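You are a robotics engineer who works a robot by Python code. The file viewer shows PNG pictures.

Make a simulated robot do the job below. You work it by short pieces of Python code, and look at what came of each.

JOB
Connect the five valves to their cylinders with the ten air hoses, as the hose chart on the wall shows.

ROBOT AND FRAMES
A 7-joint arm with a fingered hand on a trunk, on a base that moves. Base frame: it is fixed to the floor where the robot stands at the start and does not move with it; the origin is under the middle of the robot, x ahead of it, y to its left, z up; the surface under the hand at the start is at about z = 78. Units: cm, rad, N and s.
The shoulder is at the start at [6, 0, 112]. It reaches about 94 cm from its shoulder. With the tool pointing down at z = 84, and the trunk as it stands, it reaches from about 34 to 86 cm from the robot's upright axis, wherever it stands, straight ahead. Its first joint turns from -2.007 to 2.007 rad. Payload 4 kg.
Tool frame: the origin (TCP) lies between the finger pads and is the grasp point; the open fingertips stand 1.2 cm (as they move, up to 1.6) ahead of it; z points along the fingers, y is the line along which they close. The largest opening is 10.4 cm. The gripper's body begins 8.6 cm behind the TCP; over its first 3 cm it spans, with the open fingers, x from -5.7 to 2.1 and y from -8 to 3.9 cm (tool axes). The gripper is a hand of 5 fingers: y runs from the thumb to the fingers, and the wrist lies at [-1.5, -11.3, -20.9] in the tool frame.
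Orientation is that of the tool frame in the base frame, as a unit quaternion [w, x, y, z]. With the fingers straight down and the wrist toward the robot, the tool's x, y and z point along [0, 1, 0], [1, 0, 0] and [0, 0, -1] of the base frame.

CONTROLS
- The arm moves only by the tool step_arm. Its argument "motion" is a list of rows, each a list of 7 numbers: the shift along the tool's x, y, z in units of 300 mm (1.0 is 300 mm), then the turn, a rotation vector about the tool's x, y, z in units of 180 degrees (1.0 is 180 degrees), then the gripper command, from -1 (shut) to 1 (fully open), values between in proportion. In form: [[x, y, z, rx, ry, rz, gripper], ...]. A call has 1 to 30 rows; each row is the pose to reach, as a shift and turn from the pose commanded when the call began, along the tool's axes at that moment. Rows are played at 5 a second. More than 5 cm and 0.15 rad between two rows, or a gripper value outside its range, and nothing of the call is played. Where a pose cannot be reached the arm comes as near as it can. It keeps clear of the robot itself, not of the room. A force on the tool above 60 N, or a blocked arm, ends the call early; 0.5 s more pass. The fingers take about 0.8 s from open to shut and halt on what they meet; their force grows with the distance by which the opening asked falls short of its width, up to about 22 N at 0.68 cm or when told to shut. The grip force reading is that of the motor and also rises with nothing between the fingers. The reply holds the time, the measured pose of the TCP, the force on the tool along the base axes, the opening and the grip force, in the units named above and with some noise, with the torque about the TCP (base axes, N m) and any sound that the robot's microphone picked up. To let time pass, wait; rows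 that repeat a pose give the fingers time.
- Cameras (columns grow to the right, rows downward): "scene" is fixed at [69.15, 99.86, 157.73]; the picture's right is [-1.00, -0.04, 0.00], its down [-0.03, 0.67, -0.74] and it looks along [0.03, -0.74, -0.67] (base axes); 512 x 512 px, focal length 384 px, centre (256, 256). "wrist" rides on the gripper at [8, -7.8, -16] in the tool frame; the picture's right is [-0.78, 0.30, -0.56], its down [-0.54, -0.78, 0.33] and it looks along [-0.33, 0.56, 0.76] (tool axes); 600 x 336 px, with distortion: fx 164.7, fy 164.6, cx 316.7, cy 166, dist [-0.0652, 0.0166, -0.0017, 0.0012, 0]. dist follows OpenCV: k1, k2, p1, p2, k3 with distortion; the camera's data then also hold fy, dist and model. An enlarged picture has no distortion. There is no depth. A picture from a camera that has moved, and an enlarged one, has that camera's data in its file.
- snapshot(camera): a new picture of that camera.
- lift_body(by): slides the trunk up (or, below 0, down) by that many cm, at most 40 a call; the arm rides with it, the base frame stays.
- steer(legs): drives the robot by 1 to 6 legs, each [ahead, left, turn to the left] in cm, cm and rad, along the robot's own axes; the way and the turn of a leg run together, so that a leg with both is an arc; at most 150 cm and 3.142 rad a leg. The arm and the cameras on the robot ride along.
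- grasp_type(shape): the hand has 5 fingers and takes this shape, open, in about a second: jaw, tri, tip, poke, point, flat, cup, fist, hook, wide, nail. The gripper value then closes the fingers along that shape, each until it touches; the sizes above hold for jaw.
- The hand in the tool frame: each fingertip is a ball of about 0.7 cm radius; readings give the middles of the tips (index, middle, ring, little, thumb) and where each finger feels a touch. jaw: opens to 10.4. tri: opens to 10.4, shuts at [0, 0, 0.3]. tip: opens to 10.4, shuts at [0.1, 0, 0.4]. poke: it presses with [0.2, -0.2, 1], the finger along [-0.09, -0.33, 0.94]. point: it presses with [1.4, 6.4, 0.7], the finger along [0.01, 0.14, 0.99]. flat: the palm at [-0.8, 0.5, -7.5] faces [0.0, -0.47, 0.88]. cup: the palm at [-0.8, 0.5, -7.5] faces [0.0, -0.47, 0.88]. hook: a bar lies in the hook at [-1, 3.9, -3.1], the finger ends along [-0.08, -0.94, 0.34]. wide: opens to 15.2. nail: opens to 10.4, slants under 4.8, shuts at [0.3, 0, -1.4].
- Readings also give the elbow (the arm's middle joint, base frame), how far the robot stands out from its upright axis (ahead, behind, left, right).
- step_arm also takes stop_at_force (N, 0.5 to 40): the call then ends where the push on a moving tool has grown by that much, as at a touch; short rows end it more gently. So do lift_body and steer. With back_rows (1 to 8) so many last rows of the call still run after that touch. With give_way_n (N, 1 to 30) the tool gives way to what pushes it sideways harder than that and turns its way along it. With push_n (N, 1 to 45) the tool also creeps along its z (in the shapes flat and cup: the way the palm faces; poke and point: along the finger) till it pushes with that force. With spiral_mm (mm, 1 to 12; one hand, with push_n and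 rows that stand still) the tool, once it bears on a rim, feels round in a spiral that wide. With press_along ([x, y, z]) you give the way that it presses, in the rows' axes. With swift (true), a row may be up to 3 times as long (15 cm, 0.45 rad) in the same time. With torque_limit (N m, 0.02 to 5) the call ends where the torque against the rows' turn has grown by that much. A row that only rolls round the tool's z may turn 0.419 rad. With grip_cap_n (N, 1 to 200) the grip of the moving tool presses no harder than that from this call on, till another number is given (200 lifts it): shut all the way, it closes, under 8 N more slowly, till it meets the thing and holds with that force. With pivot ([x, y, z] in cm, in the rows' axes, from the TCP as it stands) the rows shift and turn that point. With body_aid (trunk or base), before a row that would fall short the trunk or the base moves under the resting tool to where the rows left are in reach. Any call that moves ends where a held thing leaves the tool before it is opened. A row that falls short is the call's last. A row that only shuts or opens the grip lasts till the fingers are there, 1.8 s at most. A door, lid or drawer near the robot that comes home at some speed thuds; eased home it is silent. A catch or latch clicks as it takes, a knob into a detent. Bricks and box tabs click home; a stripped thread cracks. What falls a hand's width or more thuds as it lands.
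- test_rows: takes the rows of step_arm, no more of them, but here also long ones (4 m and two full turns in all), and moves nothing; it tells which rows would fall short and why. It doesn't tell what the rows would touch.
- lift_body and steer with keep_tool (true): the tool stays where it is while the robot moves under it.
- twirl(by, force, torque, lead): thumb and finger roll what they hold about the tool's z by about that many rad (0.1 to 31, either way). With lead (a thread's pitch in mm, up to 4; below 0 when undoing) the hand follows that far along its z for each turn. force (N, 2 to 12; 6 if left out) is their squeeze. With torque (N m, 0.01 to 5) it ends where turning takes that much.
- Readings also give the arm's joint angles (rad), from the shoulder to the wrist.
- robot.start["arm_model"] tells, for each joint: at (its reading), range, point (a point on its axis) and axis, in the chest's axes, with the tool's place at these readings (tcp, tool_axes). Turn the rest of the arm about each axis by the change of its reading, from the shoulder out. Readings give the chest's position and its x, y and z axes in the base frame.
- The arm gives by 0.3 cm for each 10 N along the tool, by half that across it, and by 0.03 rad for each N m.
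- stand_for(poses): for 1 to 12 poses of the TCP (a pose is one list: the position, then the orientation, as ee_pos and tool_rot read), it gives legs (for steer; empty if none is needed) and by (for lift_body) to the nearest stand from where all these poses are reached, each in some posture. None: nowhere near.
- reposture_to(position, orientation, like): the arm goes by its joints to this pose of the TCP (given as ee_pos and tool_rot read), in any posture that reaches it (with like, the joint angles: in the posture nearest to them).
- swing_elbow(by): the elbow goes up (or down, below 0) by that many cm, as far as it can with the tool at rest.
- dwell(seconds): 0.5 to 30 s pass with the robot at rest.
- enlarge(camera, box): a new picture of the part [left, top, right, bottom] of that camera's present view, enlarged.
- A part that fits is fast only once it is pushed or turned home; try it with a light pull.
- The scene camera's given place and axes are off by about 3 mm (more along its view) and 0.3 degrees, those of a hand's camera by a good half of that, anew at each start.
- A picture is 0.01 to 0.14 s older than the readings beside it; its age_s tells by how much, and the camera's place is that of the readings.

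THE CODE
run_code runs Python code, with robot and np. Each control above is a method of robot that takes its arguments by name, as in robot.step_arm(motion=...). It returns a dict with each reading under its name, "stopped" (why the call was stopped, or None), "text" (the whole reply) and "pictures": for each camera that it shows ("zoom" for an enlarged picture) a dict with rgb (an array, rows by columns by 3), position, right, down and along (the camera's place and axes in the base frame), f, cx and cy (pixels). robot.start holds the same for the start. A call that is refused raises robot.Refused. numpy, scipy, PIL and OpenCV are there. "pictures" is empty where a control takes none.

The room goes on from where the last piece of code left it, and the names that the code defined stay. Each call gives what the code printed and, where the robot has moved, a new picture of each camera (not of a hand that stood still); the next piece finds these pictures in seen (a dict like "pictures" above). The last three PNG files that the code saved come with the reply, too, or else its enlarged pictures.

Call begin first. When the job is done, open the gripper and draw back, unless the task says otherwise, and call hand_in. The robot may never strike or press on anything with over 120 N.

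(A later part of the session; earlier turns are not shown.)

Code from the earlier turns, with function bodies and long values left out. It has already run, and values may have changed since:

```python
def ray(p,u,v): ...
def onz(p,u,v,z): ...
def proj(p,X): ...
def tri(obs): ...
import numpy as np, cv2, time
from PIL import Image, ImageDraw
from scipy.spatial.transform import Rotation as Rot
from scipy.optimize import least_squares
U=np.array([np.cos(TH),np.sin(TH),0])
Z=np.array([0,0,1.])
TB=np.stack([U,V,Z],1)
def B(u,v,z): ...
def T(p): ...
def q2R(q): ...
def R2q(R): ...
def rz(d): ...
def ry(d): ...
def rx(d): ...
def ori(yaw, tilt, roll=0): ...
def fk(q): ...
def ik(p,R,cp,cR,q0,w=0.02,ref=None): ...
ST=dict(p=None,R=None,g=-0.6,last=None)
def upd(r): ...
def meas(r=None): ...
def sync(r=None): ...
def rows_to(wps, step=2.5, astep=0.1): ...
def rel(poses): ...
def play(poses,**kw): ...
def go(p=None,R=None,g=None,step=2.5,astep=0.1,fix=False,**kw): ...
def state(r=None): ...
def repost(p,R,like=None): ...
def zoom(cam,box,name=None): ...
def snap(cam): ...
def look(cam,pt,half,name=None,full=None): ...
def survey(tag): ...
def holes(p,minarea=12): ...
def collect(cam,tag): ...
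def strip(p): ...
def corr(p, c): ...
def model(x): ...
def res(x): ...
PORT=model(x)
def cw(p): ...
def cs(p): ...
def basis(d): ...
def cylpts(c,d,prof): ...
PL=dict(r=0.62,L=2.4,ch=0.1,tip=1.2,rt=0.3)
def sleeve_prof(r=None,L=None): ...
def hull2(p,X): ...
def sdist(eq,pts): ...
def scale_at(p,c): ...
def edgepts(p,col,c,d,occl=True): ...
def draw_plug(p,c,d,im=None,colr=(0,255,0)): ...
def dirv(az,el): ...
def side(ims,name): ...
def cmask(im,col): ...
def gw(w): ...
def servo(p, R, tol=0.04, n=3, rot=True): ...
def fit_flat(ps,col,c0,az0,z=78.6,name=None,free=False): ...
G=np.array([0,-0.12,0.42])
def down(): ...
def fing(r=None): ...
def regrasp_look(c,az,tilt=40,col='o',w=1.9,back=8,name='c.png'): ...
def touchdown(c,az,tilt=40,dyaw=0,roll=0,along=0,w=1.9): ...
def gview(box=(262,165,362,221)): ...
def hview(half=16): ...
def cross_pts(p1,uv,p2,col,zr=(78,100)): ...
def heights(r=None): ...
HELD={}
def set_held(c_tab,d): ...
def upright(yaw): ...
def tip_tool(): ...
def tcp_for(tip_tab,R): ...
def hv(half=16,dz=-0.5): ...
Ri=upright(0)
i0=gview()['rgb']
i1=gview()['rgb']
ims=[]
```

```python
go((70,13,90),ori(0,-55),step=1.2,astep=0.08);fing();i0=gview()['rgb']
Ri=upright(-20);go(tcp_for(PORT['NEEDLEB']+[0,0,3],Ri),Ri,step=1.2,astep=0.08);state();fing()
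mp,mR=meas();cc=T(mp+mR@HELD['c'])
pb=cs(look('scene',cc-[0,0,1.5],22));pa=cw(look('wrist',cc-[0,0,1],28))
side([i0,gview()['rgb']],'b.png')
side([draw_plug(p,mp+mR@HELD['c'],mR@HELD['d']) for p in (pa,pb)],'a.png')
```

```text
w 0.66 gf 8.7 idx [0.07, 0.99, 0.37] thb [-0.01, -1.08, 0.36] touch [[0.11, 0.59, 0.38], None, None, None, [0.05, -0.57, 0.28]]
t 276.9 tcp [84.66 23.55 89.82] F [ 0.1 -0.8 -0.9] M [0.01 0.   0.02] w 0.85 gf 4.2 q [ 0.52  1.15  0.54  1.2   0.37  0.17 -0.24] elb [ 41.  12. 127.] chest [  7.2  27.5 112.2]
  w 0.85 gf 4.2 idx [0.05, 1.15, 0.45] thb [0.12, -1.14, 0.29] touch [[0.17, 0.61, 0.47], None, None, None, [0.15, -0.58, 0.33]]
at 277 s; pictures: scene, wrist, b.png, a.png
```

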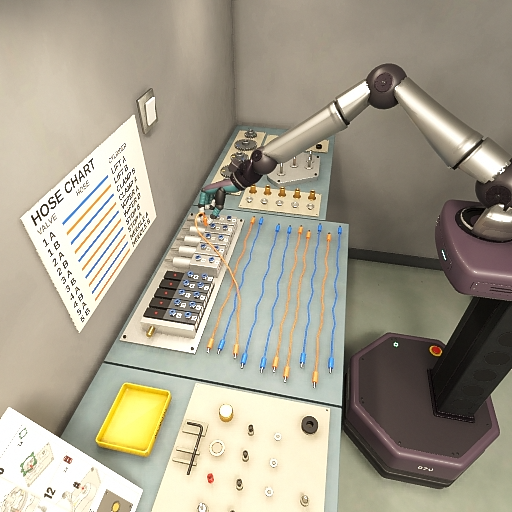

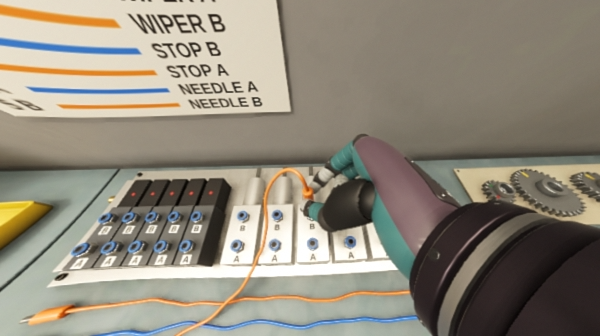

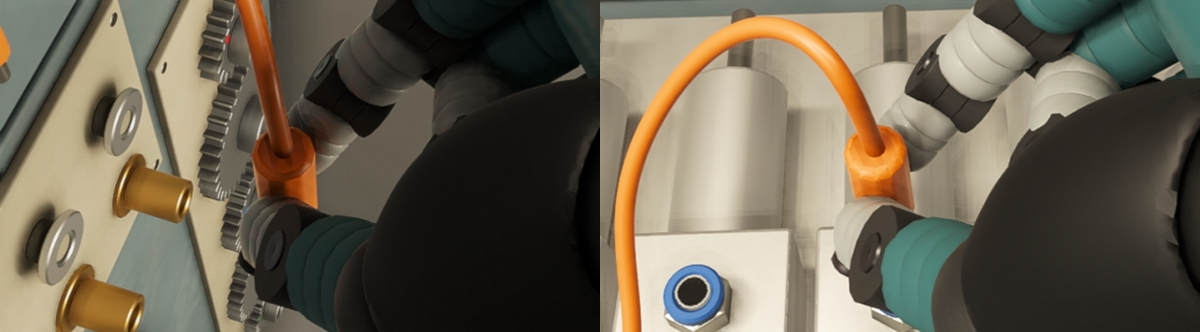

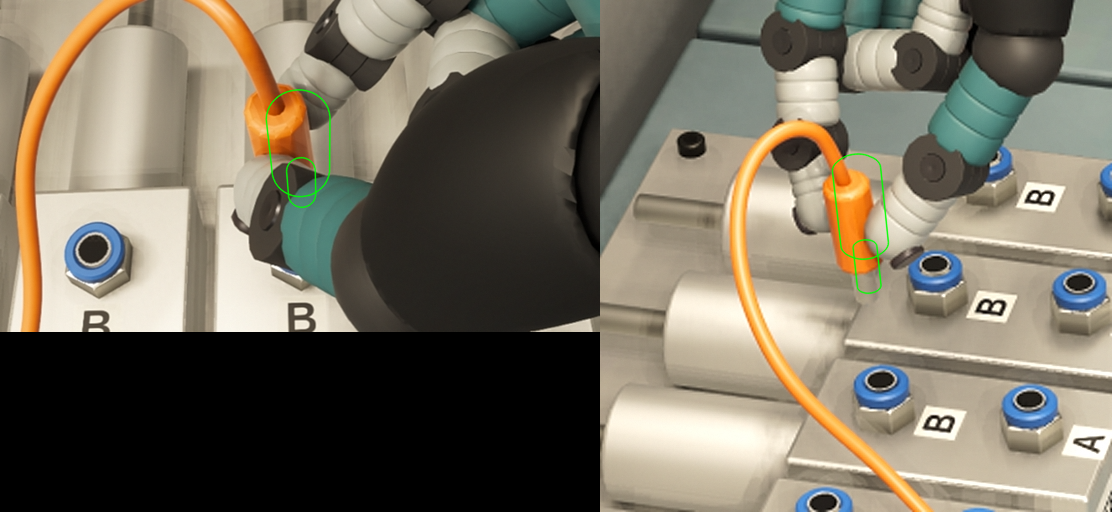

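```python
lib4=r'''
def align_shift(ps,near,nmax=8,verbose=True):
    # shift of the camera (base frame) that puts the seen holes on the port model
    A=np.eye(3)/0.3**2;b=np.zeros(3);obs=[]
    for p in ps:
        for h in holes(p,minarea=8):
            o,d=ray(p,h[0],h[1]);k=min(PORT,key=lambda k:np.linalg.norm(np.cross(B(*PORT[k])-o,d)))
            M=np.eye(3)-np.outer(d,d);e=M@(B(*PORT[k])-o)
            if np.linalg.norm(e)<0.6: obs.append((np.linalg.norm(PORT[k]-near),k,M,e))
    obs=sorted(obs,key=lambda o:o[0])[:nmax];s=np.zeros(3);w=np.ones(len(obs))
    for it in range(6):
        A1=A.copy();b1=b.copy()
        for wi,(_,k,M,e) in zip(w,obs): A1+=wi*M/0.03**2;b1+=wi*M@e/0.03**2
        s=np.linalg.solve(A1,b1);rs=np.array([np.linalg.norm(e-M@s) for _,k,M,e in obs]);w=1/(1+(rs/0.04)**2)
    if verbose: print('  align',len(obs),T(s).round(2),'res',np.median(rs).round(3) if len(obs) else None)
    return s
def shifted(p,s):
    q=dict(p);q['position']=p['position']+s;return q
def fit_pose(ps,col,c0,d0,sc=0.4,sd=0.2,extra=None,wts=None):
    E=[edgepts(p,col,c0,d0)[0] for p in ps];a,b=basis(d0)
    use=[(p,e) for p,e in zip(ps,E) if e is not None and len(e)>20]
    def un(x):
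        d=d0+a*x[3]+b*x[4];return c0+x[:3],d/np.linalg.norm(d)
    def f(x,k):
        c,d=un(x);out=[]
        for p,e in use:
            s=(sdist(hull2(p,cylpts(c,d,sleeve_prof()))[1],e)+0.5)/scale_at(p,c)
            kk=np.where(s>0,k*2,k)
            out.append(np.sign(s)*kk*np.sqrt(np.log1p((s/kk)**2))/0.02*np.sqrt(40/len(e)))
        out.append(x[:3]/sc);out.append(x[3:]/sd)
        if extra: out.append(extra(c,d))
        return np.concatenate(out)
    x=np.zeros(5)
    for k in (0.15,0.06,0.025): s=least_squares(f,x,args=(k,),diff_step=None);x=s.x
    return un(x)
def measure_held(col,port,name='a.png',scene=True):
    mp,mR=meas();c0=mp+mR@HELD['c'];d0=mR@HELD['d'];cc=T(c0);near=PORT[port]
    fw=snap('wrist');pa=cw(zoom('wrist',(262,165,362,221)));pw=cw(look('wrist',near,62,full=fw))
    sw=align_shift([pa,pw],near);ps=[shifted(pa,sw)]
    if scene:
        pb=cs(look('scene',cc-[0,0,1.5],36));ss=align_shift([pb],near);ps.append(shifted(pb,ss))
    l=ST['last'];mid=mp+sw+mR@((np.array(l['fingertips'][0])+np.array(l['fingertips'][4]))/2)
    def extra(c,d):
        e=c-mid;e=e-d*(e@d);y=mR[:,1]
        return np.array([(e@y)/0.1,(e@np.cross(y,d))/0.25,(d@y)/0.08])
    c,d=fit_pose(ps,col,c0+sw,d0,extra=extra)
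    HELD['c']=mR.T@(c-sw-mp);HELD['d']=mR.T@d;HELD['s']=sw
    tip=T(c+d*(PL['L']/2+PL['tip']));e=c-mid
    print('  tip-port',(tip-near).round(2),'lean',np.degrees(T(d)[:2]).round(1),'c',HELD['c'].round(2),'d',HELD['d'].round(3),'off-centre',round(float(e@np.cross(mR[:,1],d)),2))
    ims=[draw_plug(p,c,d) for p in ps]
    for im,p in zip(ims,ps):
        uv=proj(p,B(*near));cv2.drawMarker(im,(int(uv[0]),int(uv[1])),(255,0,0),cv2.MARKER_CROSS,9,1)
    if scene:
        uv=proj(ps[1],c-1.2*Z).astype(int);x0=np.clip(uv[0]-100,0,312);y0=np.clip(uv[1]-83,0,346)
        ims[1]=cv2.resize(ims[1][y0:y0+166,x0:x0+200],None,fx=2,fy=2,interpolation=cv2.INTER_CUBIC)
    if name: side(ims,name)
    return tip-near,d
'''
exec(lib4)
e,d=measure_held('o','NEEDLEB');fing()
```

```text
align 7 [-0.07  0.14 -0.05] res 0.013
  align 8 [-0.07  0.23  0.17] res 0.013
  tip-port [0.1  0.23 2.75] lean [-2.4 -1.2] c [ 0.32 -0.01  0.69] d [-0.604 -0.038  0.796] off-centre 0.38
  w 0.85 gf 4.2 idx [0.05, 1.15, 0.45] thb [0.12, -1.14, 0.29] touch [[0.17, 0.61, 0.47], None, None, None, [0.15, -0.58, 0.33]]
at 278 s; pictures: a.png
```

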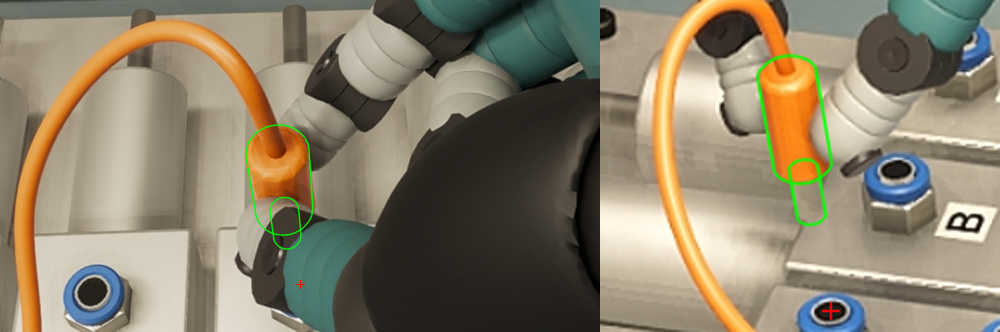

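```python
def place_tip(port,h,yaw=None,straighten=True,**kw):
    # move by the difference between wanted and measured pose
    mp,mR=meas();R=mR
    if straighten:
        d=mR@HELD['d'];ax=np.cross(d,-Z);R=Rot.from_rotvec(ax/max(np.linalg.norm(ax),1e-9)*np.arcsin(np.linalg.norm(ax))).as_matrix()@mR
    p=B(*PORT[port])+h*Z-HELD['s']-R@tip_tool()
    return play(rows_to([(ST['p']+p-mp,R@mR.T@ST['R'],ST['g'])],0.6,0.05),**kw)
r=place_tip('NEEDLEB',0.7);e,d=measure_held('o','NEEDLEB');fing()
```

```text
align 7 [0.05 0.14 0.02] res 0.008
  align 8 [-0.08  0.28  0.21] res 0.016
  tip-port [-0.02  0.1   0.81] lean [0.2 1.5] c [ 0.24 -0.02  0.55] d [-0.585 -0.043  0.81 ] off-centre 0.27
  w 0.9 gf 3.5 idx [0.05, 1.15, 0.45] thb [0.04, -1.04, 0.27] touch [[0.2, 0.61, 0.42], None, None, None, [0.05, -0.59, 0.21]]
at 280 s; pictures: scene, wrist, a.png
```

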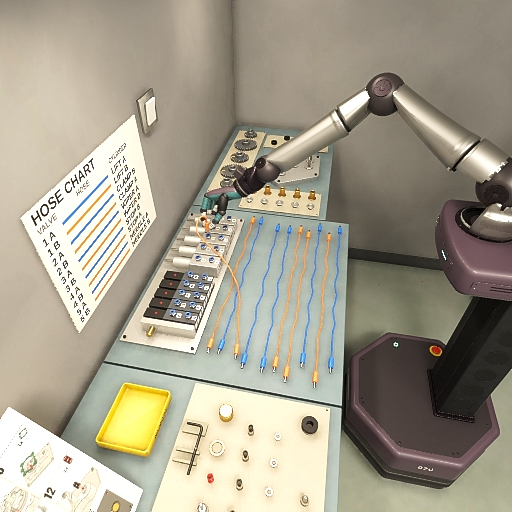

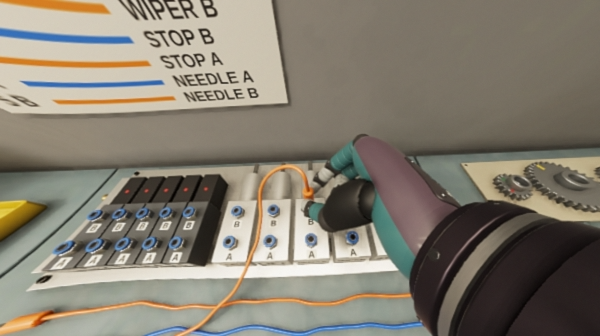

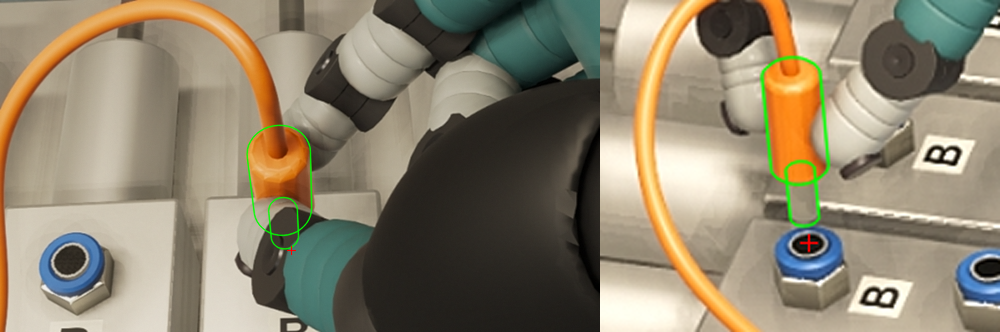

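```python
def tiph():
    mp,mR=meas();return T(mp+HELD['s']+mR@tip_tool())
r=place_tip('NEEDLEB',0.35,straighten=False);print(tiph()-PORT['NEEDLEB'])
r=go(T(ST['p'])-[0,0,1.8],step=0.12,stop_at_force=2.5);state();fing();print(tiph()-PORT['NEEDLEB'])
e,d=measure_held('o','NEEDLEB')
```

```text
[ 0.168 -0.109  0.422]
STOPPED: stopped in row 9: the force on the tool changed by as much as was asked; the commanded pose now lies on the row's line, as far along as the tool got
t 283.2 tcp [84.46 23.28 86.55] F [0.7 0.4 1.6] M [-0.01 -0.01  0.01] w 0.73 gf 5.3 q [ 0.6   1.27  0.68  1.2   0.32  0.09 -0.35] elb [ 40.   9. 122.] chest [  7.2  27.5 112.2]
  w 0.73 gf 5.3 idx [0.11, 0.98, 0.45] thb [0.1, -1.15, 0.33] touch [[0.23, 0.65, 0.44], None, None, None, [0.23, -0.63, 0.28]]
[ 0.087 -0.041 -0.358]
  align 6 [-0.07  0.2   0.06] res 0.009
  align 7 [-0.08  0.28  0.2 ] res 0.015
  tip-port [ 0.    0.12 -0.32] lean [-0.7  2.7] c [0.3  0.03 0.59] d [-0.572 -0.064  0.818] off-centre 0.27
at 283 s; pictures: scene, wrist, a.png
```

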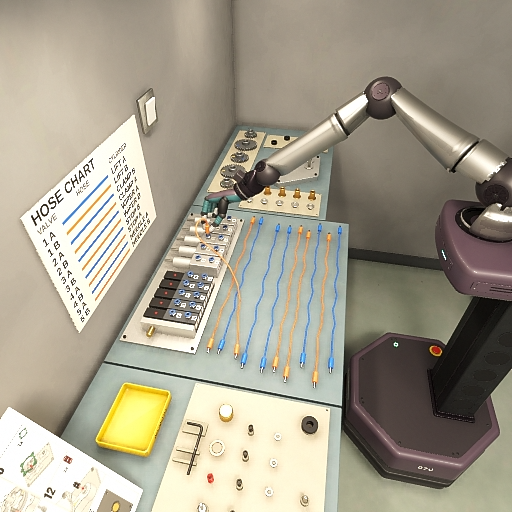

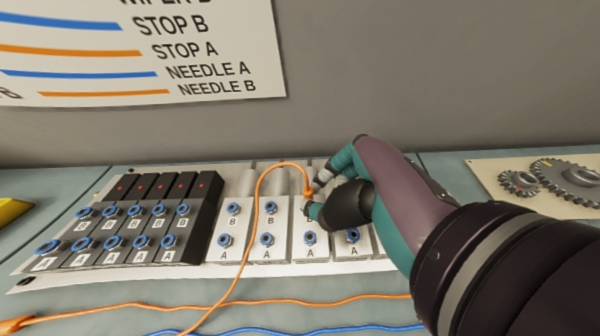

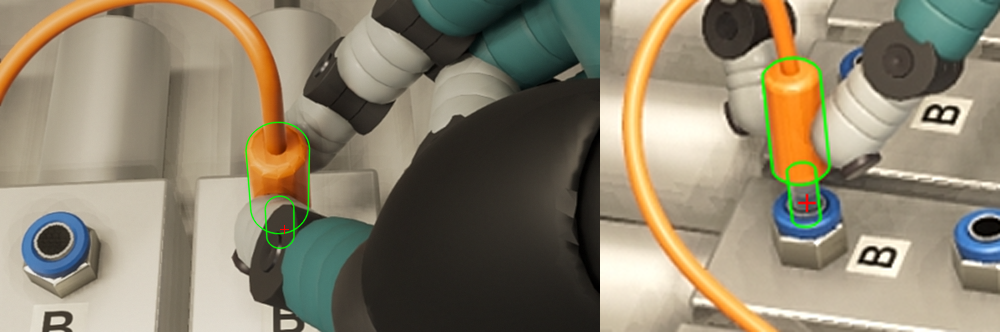

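```python
def Fz(r=None):
    r=ST['last'] if r is None else r
    return T(r.get('mean force',r['wrist_force']))
def extra_text(r):
    return [l for l in r['text'].split('\n') if not any(l.startswith(k) for k in ('t:','ee_pos','tool_rot','wrist_force','mean force','moment','width','gripper_force','shape','fingertips','touch','joint','elbow','trunk','robot x','stands','chest'))]
r=play([(ST['p'],ST['R'],-1)]*3,grip_cap_n=16);fing()
for i in range(9):
    r=play([(ST['p']-0.15*Z,ST['R'],-1)]*3);print((tiph()-PORT['NEEDLEB']).round(2),Fz().round(1),r['width'],r['gripper_force'],extra_text(r))
    if Fz()[2]>16 or r['stopped']: break
fing();e,d=measure_held('o','NEEDLEB')
```

```text
w 0.78 gf 7.1 idx [0.11, 0.98, 0.45] thb [0.1, -1.15, 0.33] touch [[0.26, 0.58, 0.6], None, None, None, [0.07, -0.56, 0.51]]
[-0.1   0.2  -0.39] [-0.8  0.1  2.7] 0.7 16.1 []
[-0.1   0.21 -0.41] [-1.7 -0.1  2.4] 0.69 16.0 []
[-0.06  0.04 -0.58] [-1.5 -0.3  3.9] 0.66 16.0 []
[-0.03  0.13 -0.6 ] [-1.5 -0.7  4. ] 0.66 15.6 []
[-0.01 -0.   -0.78] [-1.  -0.7  5. ] 0.65 16.4 []
[-0.01  0.12 -0.84] [-2.3 -1.4  7.1] 0.66 15.8 []
[-0.07 -0.01 -0.85] [-1.8 -1.6  8.5] 0.66 16.0 []
[-0.03 -0.04 -0.89] [-3.3 -2.2  9.8] 0.66 16.2 []
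[ 0.03 -0.07 -0.98] [-4.3 -2.2 11.4] 0.66 16.0 []
  w 0.66 gf 16.0 idx [0.28, 0.8, 0.41] thb [0.39, -1.03, 0.3] touch [[0.38, 0.52, 0.41], None, None, None, [0.46, -0.47, 0.35]]
  align 6 [-0.01  0.18 -0.05] res 0.007
  align 7 [-0.06  0.23  0.17] res 0.021
  tip-port [ 0.01  0.06 -0.68] lean [-4.4 -0.4] c [0.8  0.03 0.46] d [-0.632 -0.106  0.767] off-centre 0.42
at 291 s; pictures: scene, wrist, a.png
```

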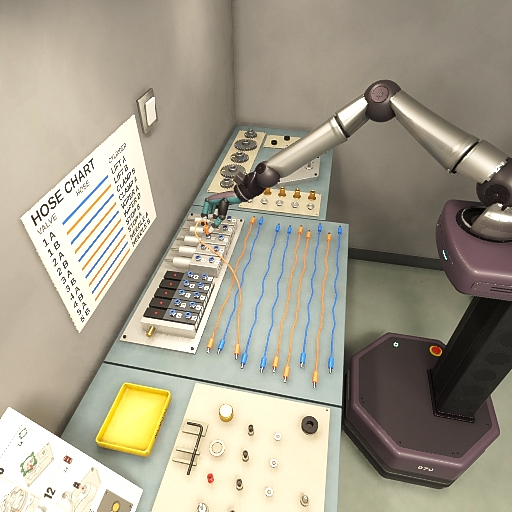

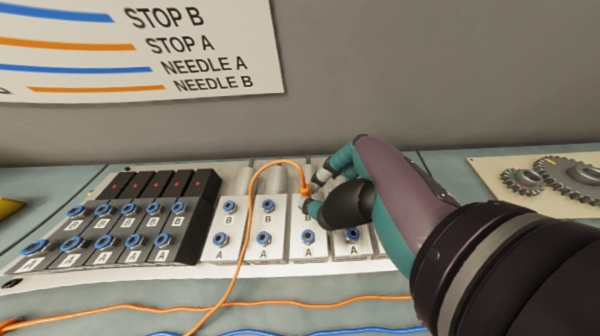

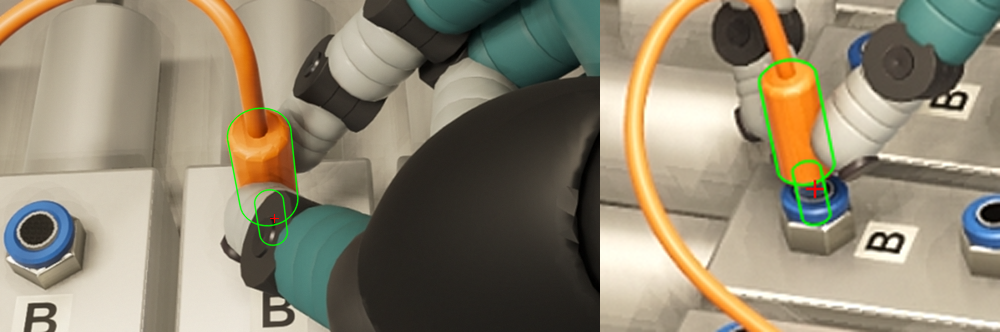

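```python
r=play([(ST['p']+0.55*Z-0.1*U,ST['R'],-1)]*3);print(Fz().round(1));fing()
r=play([(ST['p'],ST['R'],gw(1.6))]*3);print(Fz().round(1));fing()
def measure_seated(col,port,name='a.png',depth0=0.8,scene=True,wrist=True):
    near=PORT[port];ps=[];sw=np.zeros(3)
    if wrist:
        fw=snap('wrist');pa=cw(look('wrist',near+[0,0,1.5],28,full=fw));pw=cw(look('wrist',near,62,full=fw))
        sw=align_shift([pa,pw],near);ps=[shifted(pa,sw)];HELD['s']=sw
    if scene:
        pb=cs(look('scene',near+[0,0,1.0],36));ss=align_shift([pb],near);ps.append(shifted(pb,ss))
    c0=B(*near)+(PL['L']/2+PL['tip']-depth0)*Z
    def extra(c,d):
        q=c+d*((B(*near)[2]-0.2-c[2])/d[2])-B(*near);return q[:2]/0.04
    c,d=fit_pose(ps,col,c0,-Z,sd=0.05,extra=extra)
    tip=T(c+d*(PL['L']/2+PL['tip']));print('  ',port,'tip-port',(tip-near).round(2),'lean',np.degrees(T(d)[:2]).round(1))
    ims=[draw_plug(p,c,d) for p in ps]
    if scene:
        uv=proj(ps[-1],c-1.2*Z).astype(int);x0=np.clip(uv[0]-100,0,312);y0=np.clip(uv[1]-83,0,346)
        ims[-1]=cv2.resize(ims[-1][y0:y0+166,x0:x0+200],None,fx=2,fy=2,interpolation=cv2.INTER_CUBIC)
    if name: side(ims,name)
    return c,d
c,d=measure_seated('o','NEEDLEB')
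mp,mR=meas();print(mR.T@(c-HELD['s']-mp))
```

```text
[-2.1 -2.1  5.1]
  w 0.65 gf 16.3 idx [0.28, 0.8, 0.41] thb [0.28, -0.96, 0.33] touch [[0.44, 0.63, 0.51], None, None, None, [0.43, -0.49, 0.44]]
[-0.1 -0.1  0.1]
  w 1.7 gf 0.0 idx [0.1, 1.61, 0.36] thb [0.06, -1.68, 0.33] touch None
  align 7 [-0.09  0.18 -0.11] res 0.007
  align 8 [-0.08  0.26  0.19] res 0.018
   NEEDLEB tip-port [-0.01  0.06 -0.67] lean [-2.2 -0.3]
[0.572 0.147 0.547]
at 294 s; pictures: scene, wrist, a.png
```

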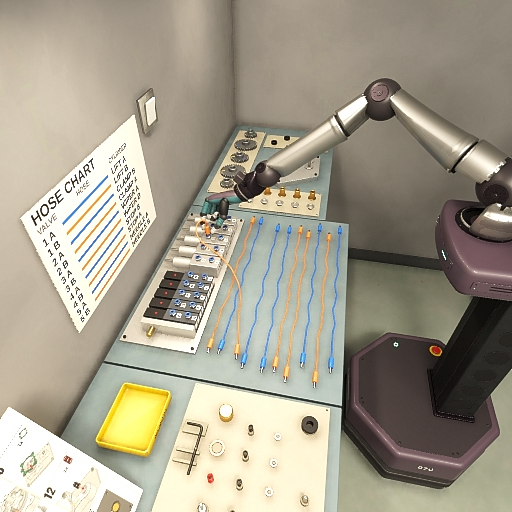

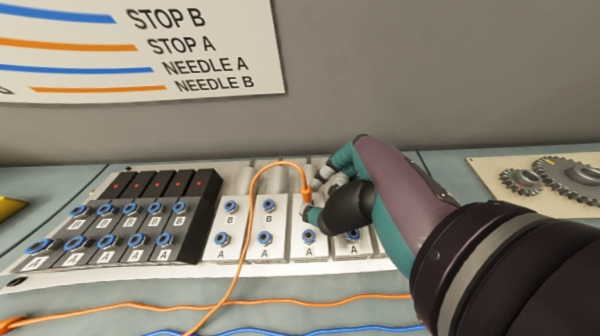

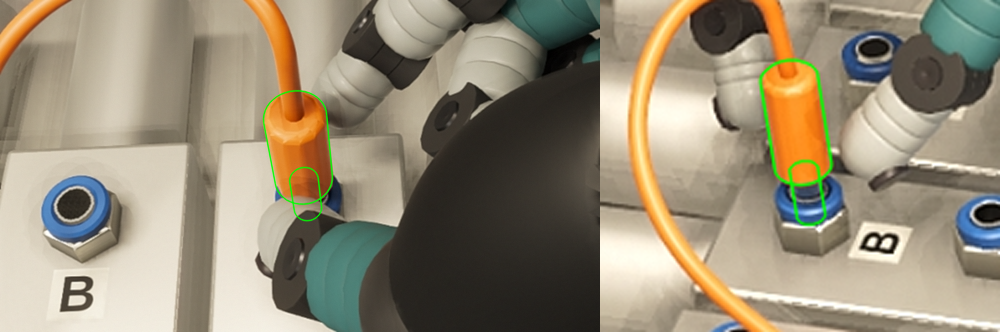

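```python
G2=np.array([0.03,-0.06,0.36])
def regrip(port,depth,up=0.2,cap=16):
    mp,mR=meas();c=B(*PORT[port])+(PL['L']/2+PL['tip']-depth+up)*Z-HELD['s']
    e=servo(c-mR@G2,mR,tol=0.06,n=3,rot=False)
    r=play([(ST['p'],ST['R'],-1)]*1,grip_cap_n=6);r=play([(ST['p'],ST['R'],-1)]*3,grip_cap_n=cap);print('  regrip',e.round(2),Fz().round(1));fing()
def push_home(n=14,dz=0.15,fmax=20,k=0.04,verbose=True):
    z0=T(meas()[0])[2];log=[]
    for i in range(n):
        F=Fz();lat=np.clip(np.array([F[0],F[1],0])*k,-0.15,0.15)
        r=play([(ST['p']-dz*Z+TB@lat,ST['R'],-1)]*3);mp,mR=meas()
        tips=T(mp+mR@((np.array(r['fingertips'][0])+np.array(r['fingertips'][4]))/2))
        x=extra_text(r);log.append((tips[2],Fz()[2],x))
        if verbose: print('  ',T(mp).round(2),'tips',tips.round(2),'F',Fz().round(1),r['width'],r['gripper_force'],x)
        if Fz()[2]>fmax or r['stopped'] or x: break
    return log
regrip('NEEDLEB',0.67)
log=push_home()
fing();c,d=measure_seated('o','NEEDLEB',depth0=1.0)
```

```text
regrip [-0.04 -0.16 -0.04] [-1.1  0.2 -0.2]
  w 0.68 gf 15.6 idx [0.28, 0.98, 0.39] thb [0.02, -1.07, 0.18] touch [[0.16, 0.48, 0.26], None, None, None, [-0.04, -0.62, 0.19]]
   [84.66 23.85 86.46] tips [84.7  24.2  86.32] F [-1.5  0.5  0.2] 0.7 16.2 []
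   [84.65 23.8  86.41] tips [84.69 24.16 86.27] F [-0.8  0.3  2.4] 0.71 15.9 []
   [84.74 23.61 86.47] tips [84.84 23.98 86.37] F [-1.6 -0.   4.9] 0.71 15.7 []
   [84.76 23.54 86.42] tips [84.8  23.93 86.36] F [-0.7 -0.2  6.2] 0.71 16.3 []
   [84.72 23.55 86.3 ] tips [84.81 23.98 86.28] F [0.1 0.  7.5] 0.71 15.9 []
   [84.7  23.53 86.27] tips [84.83 24.   86.18] F [0.5 0.4 8.4] 0.71 16.2 []
   [84.72 23.61 86.08] tips [84.85 24.08 85.99] F [0.4 0.3 9.6] 0.71 16.0 []
   [84.75 23.66 86.03] tips [84.86 24.11 85.95] F [-0.5  0.   9.6] 0.7 16.3 []
   [84.66 23.53 86.02] tips [84.77 23.98 85.94] F [ 1.2  0.2 11.2] 0.7 15.5 []
   [84.67 23.6  85.64] tips [84.78 24.06 85.56] F [0.2 0.3 9.2] 0.7 16.2 ['heard: snap']
  w 0.7 gf 16.2 idx [0.28, 0.98, 0.39] thb [0.36, -1.1, 0.29] touch [[0.33, 0.56, 0.3], None, None, None, [0.28, -0.62, 0.22]]
  align 7 [-0.21  0.22 -0.09] res 0.008
  align 8 [-0.07  0.25  0.18] res 0.017
   NEEDLEB tip-port [-0.05  0.05 -1.12] lean [-1.9  1.9]
at 307 s; pictures: scene, wrist, a.png
```

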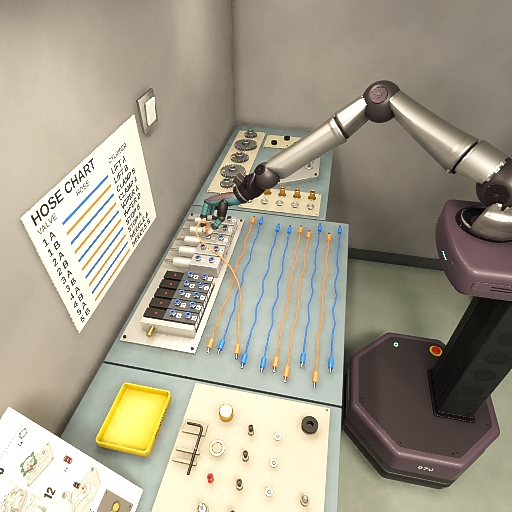

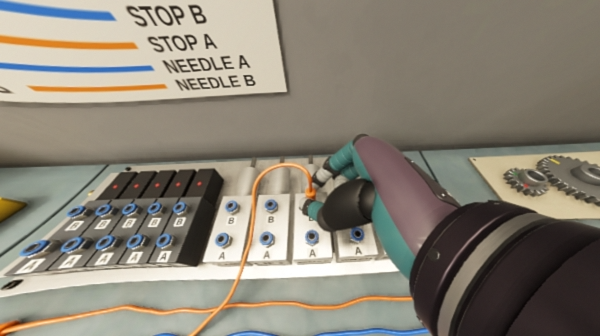

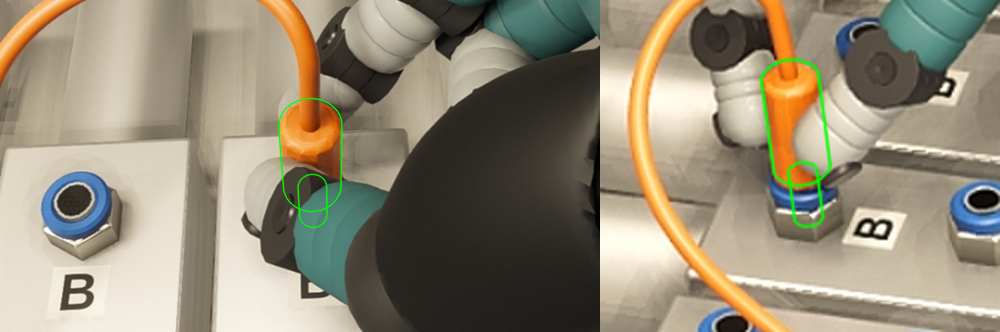

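```python
def pull_test(fp=-3.0):
    # unload, then pull lightly
    for i in range(14):
        F=Fz();lat=np.clip(np.array([F[0],F[1],0])*0.04,-0.15,0.15)
        dz=float(np.clip((F[2]-fp)*0.05,0.1,0.4))
        r=play([(ST['p']+dz*Z+TB@lat,ST['R'],-1)]*3);mp,mR=meas()
        tips=T(mp+mR@((np.array(r['fingertips'][0])+np.array(r['fingertips'][4]))/2))
        print('   pull tips z',tips[2].round(2),'F',Fz().round(1),extra_text(r))
        if Fz()[2]<fp or r['stopped']: break
    ok=Fz()[2]<fp
    play([(ST['p']-0.2*Z,ST['R'],-1)]*2);return ok
log=push_home(n=3,fmax=14)
print(pull_test())
r=play([(ST['p'],ST['R'],gw(1.7))]*3)
c,d=measure_seated('o','NEEDLEB',depth0=1.2)
```

```text
[84.66 23.61 85.59] tips [84.76 24.06 85.51] F [ 0.3  1.2 11.4] 0.67 15.7 []
   [84.61 23.6  85.67] tips [84.71 24.06 85.59] F [-1.4  0.9 13.6] 0.67 16.4 []
   [84.64 23.71 85.49] tips [84.75 24.16 85.41] F [-0.9  1.7 14.4] 0.67 15.8 []
   pull tips z 85.62 F [0.7 0.4 7.9] []
   pull tips z 85.52 F [1.  0.5 2.9] []
   pull tips z 85.75 F [-0.3  0.2 -0. ] []
   pull tips z 86.34 F [ 0.9  3.5 -0.6] []
   pull tips z 86.64 F [1.2 5.9 0. ] []
   pull tips z 86.82 F [0.8 3.5 0.1] []
   pull tips z 86.89 F [1.2 2.6 0.1] []
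   pull tips z 86.93 F [ 1.5  1.7 -0.5] []
   pull tips z 86.93 F [1.  1.3 0.6] []
STOPPED: stopped in row 3: the held thing left the tool; the commanded pose is now the measured one
   pull tips z 86.78 F [1.2 1.  1. ] ['stopped in row 3: the held thing left the tool; the commanded pose is now the measured one']
False
  align 7 [-0.1   0.17 -0.1 ] res 0.009
  align 8 [-0.07  0.26  0.19] res 0.014
   NEEDLEB tip-port [ 0.08  0.05 -1.14] lean [1.7 2.6]
at 324 s; pictures: scene, wrist, a.png
```

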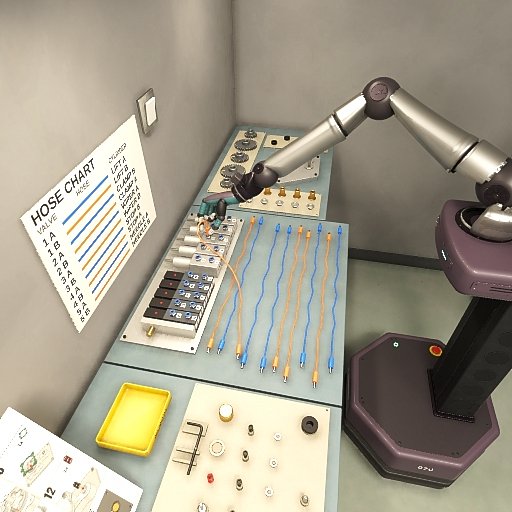

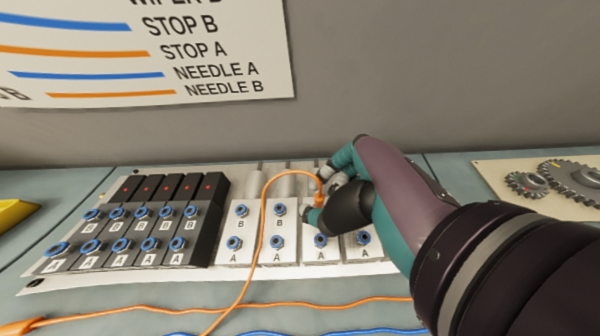

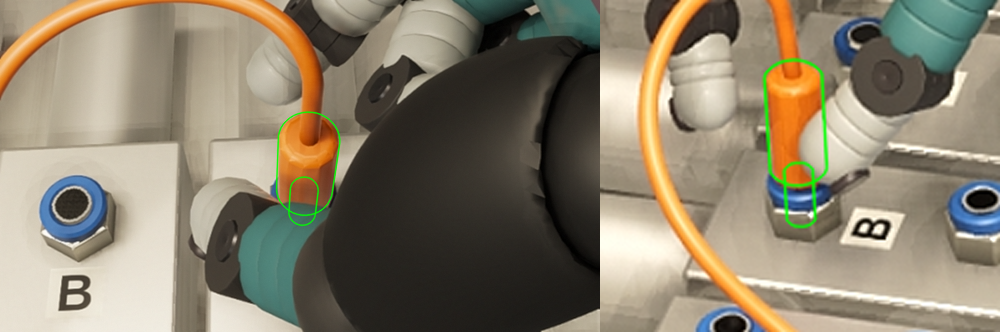

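```python
regrip('NEEDLEB',1.14,up=0.0,cap=10)
for i in range(5):
    r=play([(ST['p']+0.15*Z,ST['R'],-1)]*3);print(T(meas()[0]).round(2),Fz().round(1),r['width'],r['gripper_force'],extra_text(r))
    if Fz()[2]<-3: break
play([(ST['p']-0.3*Z,ST['R'],-1)]*2);r=play([(ST['p'],ST['R'],gw(1.7))]*3)
back=-(meas()[1][:,2]);back[2]=0;back/=np.linalg.norm(back)
go(T(ST['p']+2.5*back+1.5*Z),step=0.8);
c,d=measure_seated('o','NEEDLEB',depth0=1.2)
go(T(ST['p']+5*back+7*Z),step=1.5)
Image.fromarray(zoom('scene',[150,180,370,400])['rgb']).save('b.png')
```

```text
regrip [-0.16  0.05 -0.03] [-2.2  0.5  0.4]
  w 0.35 gf 10.0 idx [0.11, 0.79, 0.4] thb [0.01, -1.24, 0.36] touch [[0.0, 0.45, 0.37], None, None, None, [-0.05, -0.83, 0.29]]
[84.83 23.7  86.  ] [-1.5  0.6 -1.4] 0.3 9.6 []
[84.85 23.71 85.98] [ 0.   0.8 -4.4] 0.3 10.5 []
  align 7 [-0.18  0.17 -0.11] res 0.012
  align 8 [-0.08  0.27  0.21] res 0.024
   NEEDLEB tip-port [-0.02  0.04 -1.17] lean [-1.7  1.6]
at 334 s; pictures: scene, wrist, a.png, b.png
```

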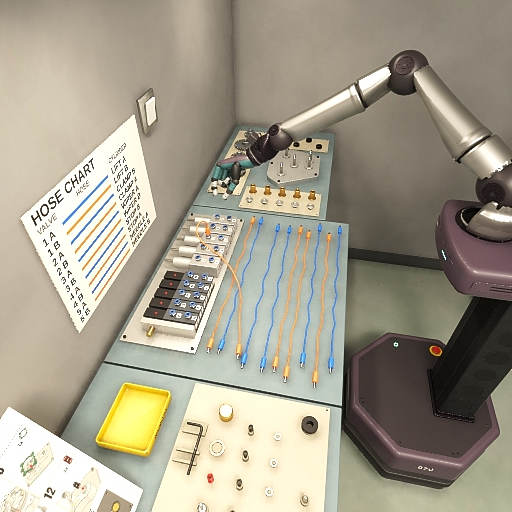

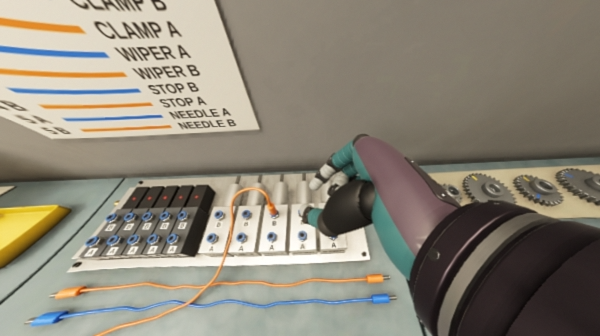

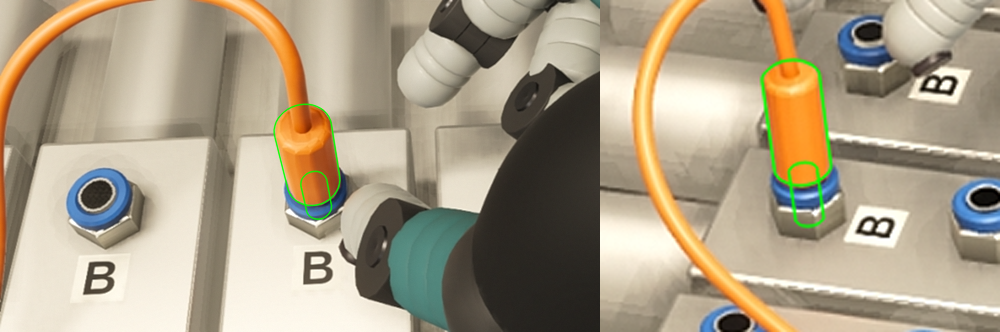

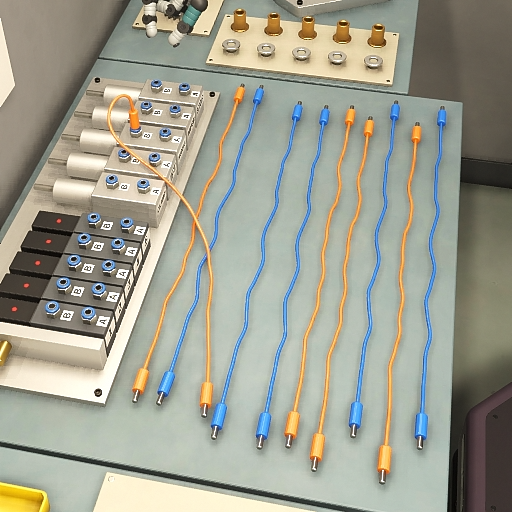

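```python
DONE={'NEEDLEB':'o'}
go((72,22,98),ori(0,20));go((68,50,89),ori(0,0));r=upd(robot.dwell(seconds=.5));state()
pa=cw(look('wrist',(67,58,78.6),35,'a.png'))
c,az=fit_flat([pa],'o',(67,57.5,78.6),95,name='b.png')
cb,azb=fit_flat([pa],'b',(65.2,60.3,78.6),90)
```

```text
t 339.1 tcp [67.81 49.85 89.08] F [ 0.  -0.4 -0. ] M [ 0.02  0.   -0.02] w 1.98 gf 0.0 q [-0.8   0.87 -0.5   1.62  0.28  0.15  0.3 ] elb [ 32.  47. 135.] chest [  7.   27.6 112.2]
plug [67.33 58.31 78.6 ] az 97.8 el 0 res 0.52
plug [65.5  60.54 78.6 ] az 90.2 el 0 res 0.52
at 339 s; pictures: scene, wrist, a.png, b.png
```

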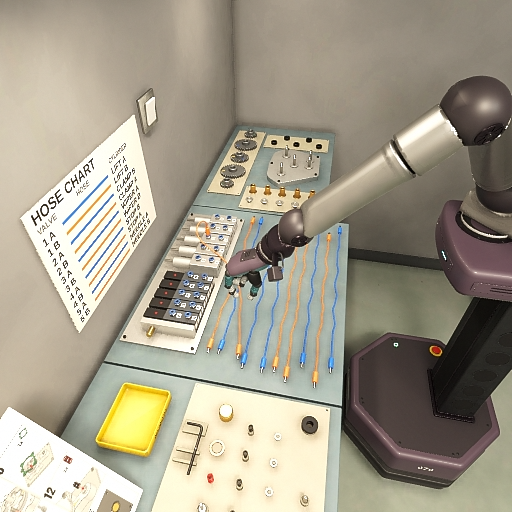

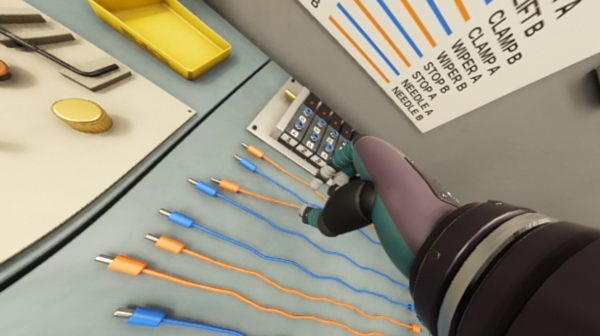

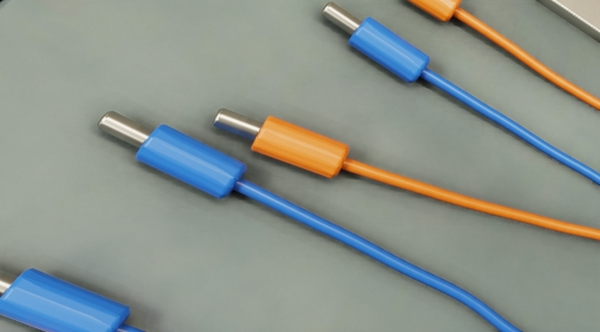

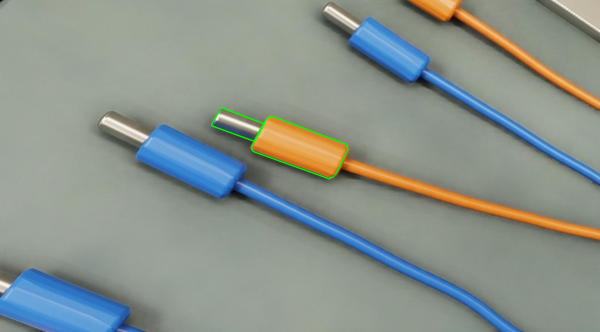

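```python
def pick(c,az,mode,tilt=None,roll=None,off=0,slide=0,along=0,w=1.9,dyaw=0,lift=1.2,cap=4):
    # mode P: plug tip toward tool +x ; mode Q: toward tool -x. off/slide along tool y (index side positive)
    if mode=='P': Rg=ori(az-90+dyaw,38 if tilt is None else tilt,2 if roll is None else roll)
    else: Rg=ori(az+90+dyaw,-(55 if tilt is None else tilt),-2 if roll is None else roll)
    d=dirv(np.radians(az),0);y=Rg[:,1].copy();y[2]=0;y/=np.linalg.norm(y)
    pg=B(*c)-Rg@G+along*d+off*y
    go(T(pg)+[0,0,4],Rg,gw(w));r=go(T(pg)+[0,0,1.5],step=1)
    e=servo(pg+1.5*Z,Rg,n=2,tol=0.08)
    if np.abs(Fz()).max()>2.5: print('force above plug',Fz());return False
    if slide:
        r=go(T(ST['p'])-[0,0,0.85],step=0.2,stop_at_force=2)
        r=go(T(ST['p']+slide*y),step=0.25,stop_at_force=4)
    r=go(T(ST['p'])-[0,0,1.8],step=0.12,stop_at_force=1.5);print(' down',e.round(2),heights(),Fz().round(1),r.get('touch'))
    r=play([(ST['p'],ST['R'],-1)]*1,grip_cap_n=cap);r=upd(robot.dwell(seconds=.5));print(' shut',heights(),Fz().round(1));fing()
    if Fz()[2]<1.5: r=go(T(ST['p'])-[0,0,0.3],step=0.08,stop_at_force=1.5);print(' press',heights(),Fz().round(1))
    mp,mR=meas();mid=mp+mR@((np.array(r['fingertips'][0])+np.array(r['fingertips'][4]))/2)
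    cc=mid+d*((B(*c)-mid)@d);cc[2]=c[2];yy=mR[:,1].copy();yy[2]=0;yy/=np.linalg.norm(yy);dd=d-yy*(d@yy)*0.5
    set_held(T(cc),dd/np.linalg.norm(dd))
    r=go(T(ST['p'])+[0,0,lift],step=0.3);fing()
    return held()
def held():
    r=ST['last'];t=r.get('touch');return bool(t and t[0] and t[4] and r['fingertips'][0][1]-r['fingertips'][4][1]>1.7)
print(pick(c,az,'P',off=0.45,slide=1.2))
mp,mR=meas();pb=cs(look('scene',T(mp),25));pa=cw(gview())
side([draw_plug(p,mp+mR@HELD['c'],mR@HELD['d']) for p in (pa,pb)],'a.png')
```

```text
STOPPED: stopped in row 6: the force on the tool changed by as much as was asked; the commanded pose now lies on the row's line, as far along as the tool got
 down [0.11 0.05 0.1 ] [78.87, 78.99] [ 0.6 -0.3  2.1] [[-0.48, 1.86, 1.05], None, None, None, None]
 shut [78.93, 78.92] [-0.6 -0.3  1.5]
  w 0.63 gf 4.2 idx [0.12, 0.9, 0.41] thb [-0.07, -1.23, 0.36] touch [[-0.03, 0.54, 0.55], None, None, None, [-0.19, -0.64, 0.49]]
STOPPED: stopped in row 4: the held thing left the tool; the commanded pose is now the measured one
  w 0.0 gf 3.3 idx [0.21, 0.58, 0.42] thb [-0.03, -0.76, 0.34] touch None
False
at 352 s; pictures: scene, wrist, a.png
```

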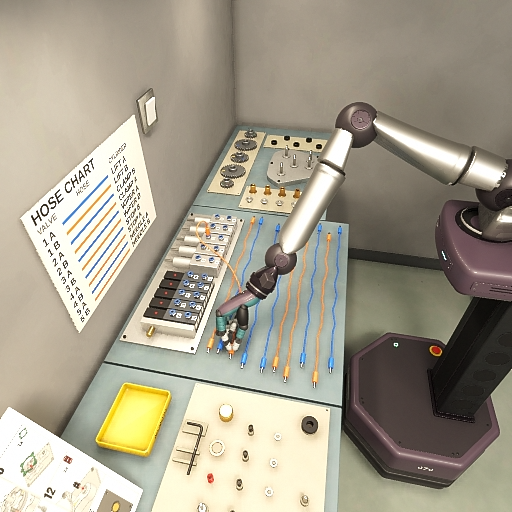

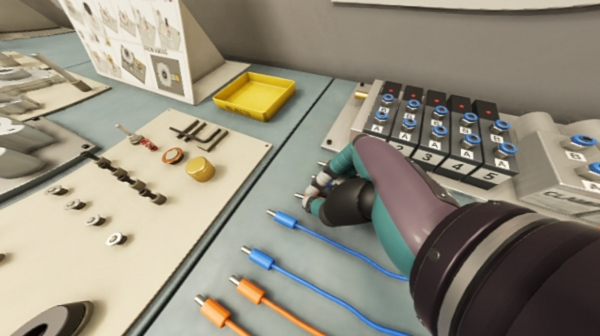

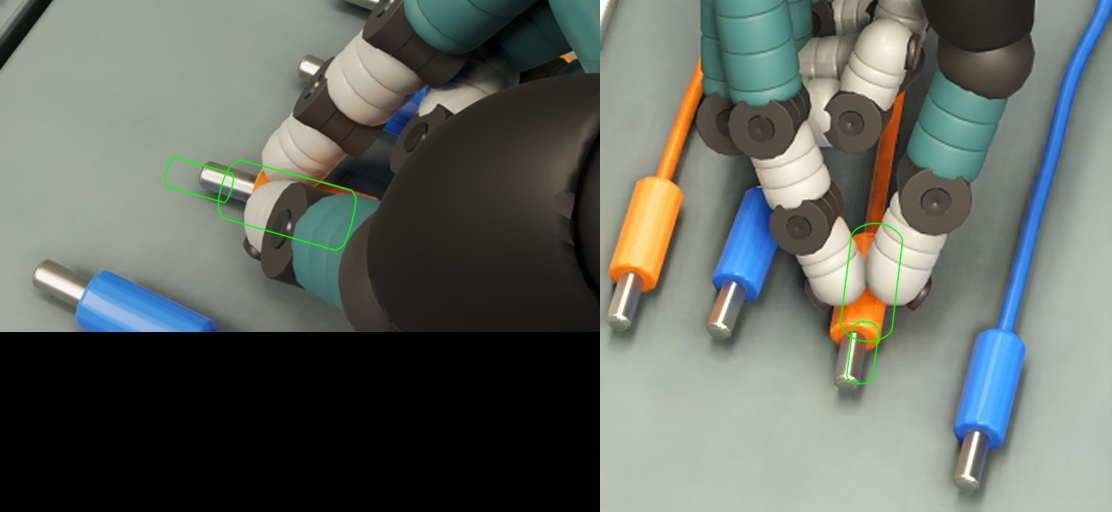

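```python
ST['g']=-1
go(T(ST['p'])+[0,0,2.5],g=gw(1.9),step=1.2);go((68,50,89),ori(0,0));r=upd(robot.dwell(seconds=.5))
pa=cw(look('wrist',(68.9,58.3,78.6),35))
c,az=fit_flat([pa],'o',(68.9,58.3,78.6),97,name='b.png')
def drag(c,az,c1,az1,yaw0=None,tilt=10,w=1.8,off=0,slide=0,via=()):
    yaw0=az-90 if yaw0 is None else yaw0
    Rg=ori(yaw0,tilt,2);y=Rg[:,1].copy();y[2]=0;pg=B(*c)-Rg@G+off*y
    go(T(pg)+[0,0,4],Rg,gw(w));go(T(pg)+[0,0,1.5],step=1);servo(pg+1.5*Z,Rg,n=2,tol=0.08)
    if slide:
        go(T(ST['p'])-[0,0,0.85],step=0.2,stop_at_force=2);go(T(ST['p']+slide*y),step=0.25,stop_at_force=4)
    r=go(T(ST['p'])-[0,0,1.8],step=0.15,stop_at_force=1.5)
    r=play([(ST['p'],ST['R'],-1)]*1,grip_cap_n=3);r=upd(robot.dwell(seconds=.5));print(heights(),Fz().round(1));fing()
    g0=ST['p']+ST['R']@G;R_=ST['R'];wps=[]
    for ck,azk in list(via)+[(c1,az1)]:
        Rk=rz(azk-az)@R_;gk=B(ck[0],ck[1],g0[2]+0.03);wps.append((gk-Rk@G,Rk,-1))
    r=play(rows_to(wps,0.5,0.06));print(heights(),Fz().round(1));fing()
    play([(ST['p'],ST['R'],gw(w))]*2);go(T(ST['p'])+[0,0,4],step=1.2)
drag(c,az,(68.8,61.2),68)
go((68,52,89),ori(0,0));r=upd(robot.dwell(seconds=.5))
pa=cw(look('wrist',(68.9,60,78.6),35))
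c,az=fit_flat([pa],'o',(68.8,61.2,78.6),68,name='a.png')
```

```text
plug [69.12 58.45 78.6 ] az 95.2 el 0 res 0.54
STOPPED: stopped in row 11: the force on the tool changed by as much as was asked; the commanded pose now lies on the row's line, as far along as the tool got
[78.68, 78.88] [0.  0.  1.1]
  w 0.46 gf 3.1 idx [0.11, 0.95, 0.45] thb [0.07, -1.31, 0.33] touch [[0.1, 0.36, 0.5], None, None, None, [-0.15, -0.69, 0.48]]
[78.79, 79.17] [0.2 0.1 0.7]
  w 0.45 gf 2.6 idx [0.05, 0.91, 0.53] thb [0.14, -1.22, 0.25] touch [[0.08, 0.39, 0.53], None, None, None, [-0.03, -0.75, 0.5]]
plug [68.98 61.18 78.6 ] az 79.5 el 0 res 1.03
at 371 s; pictures: scene, wrist, b.png, a.png
```

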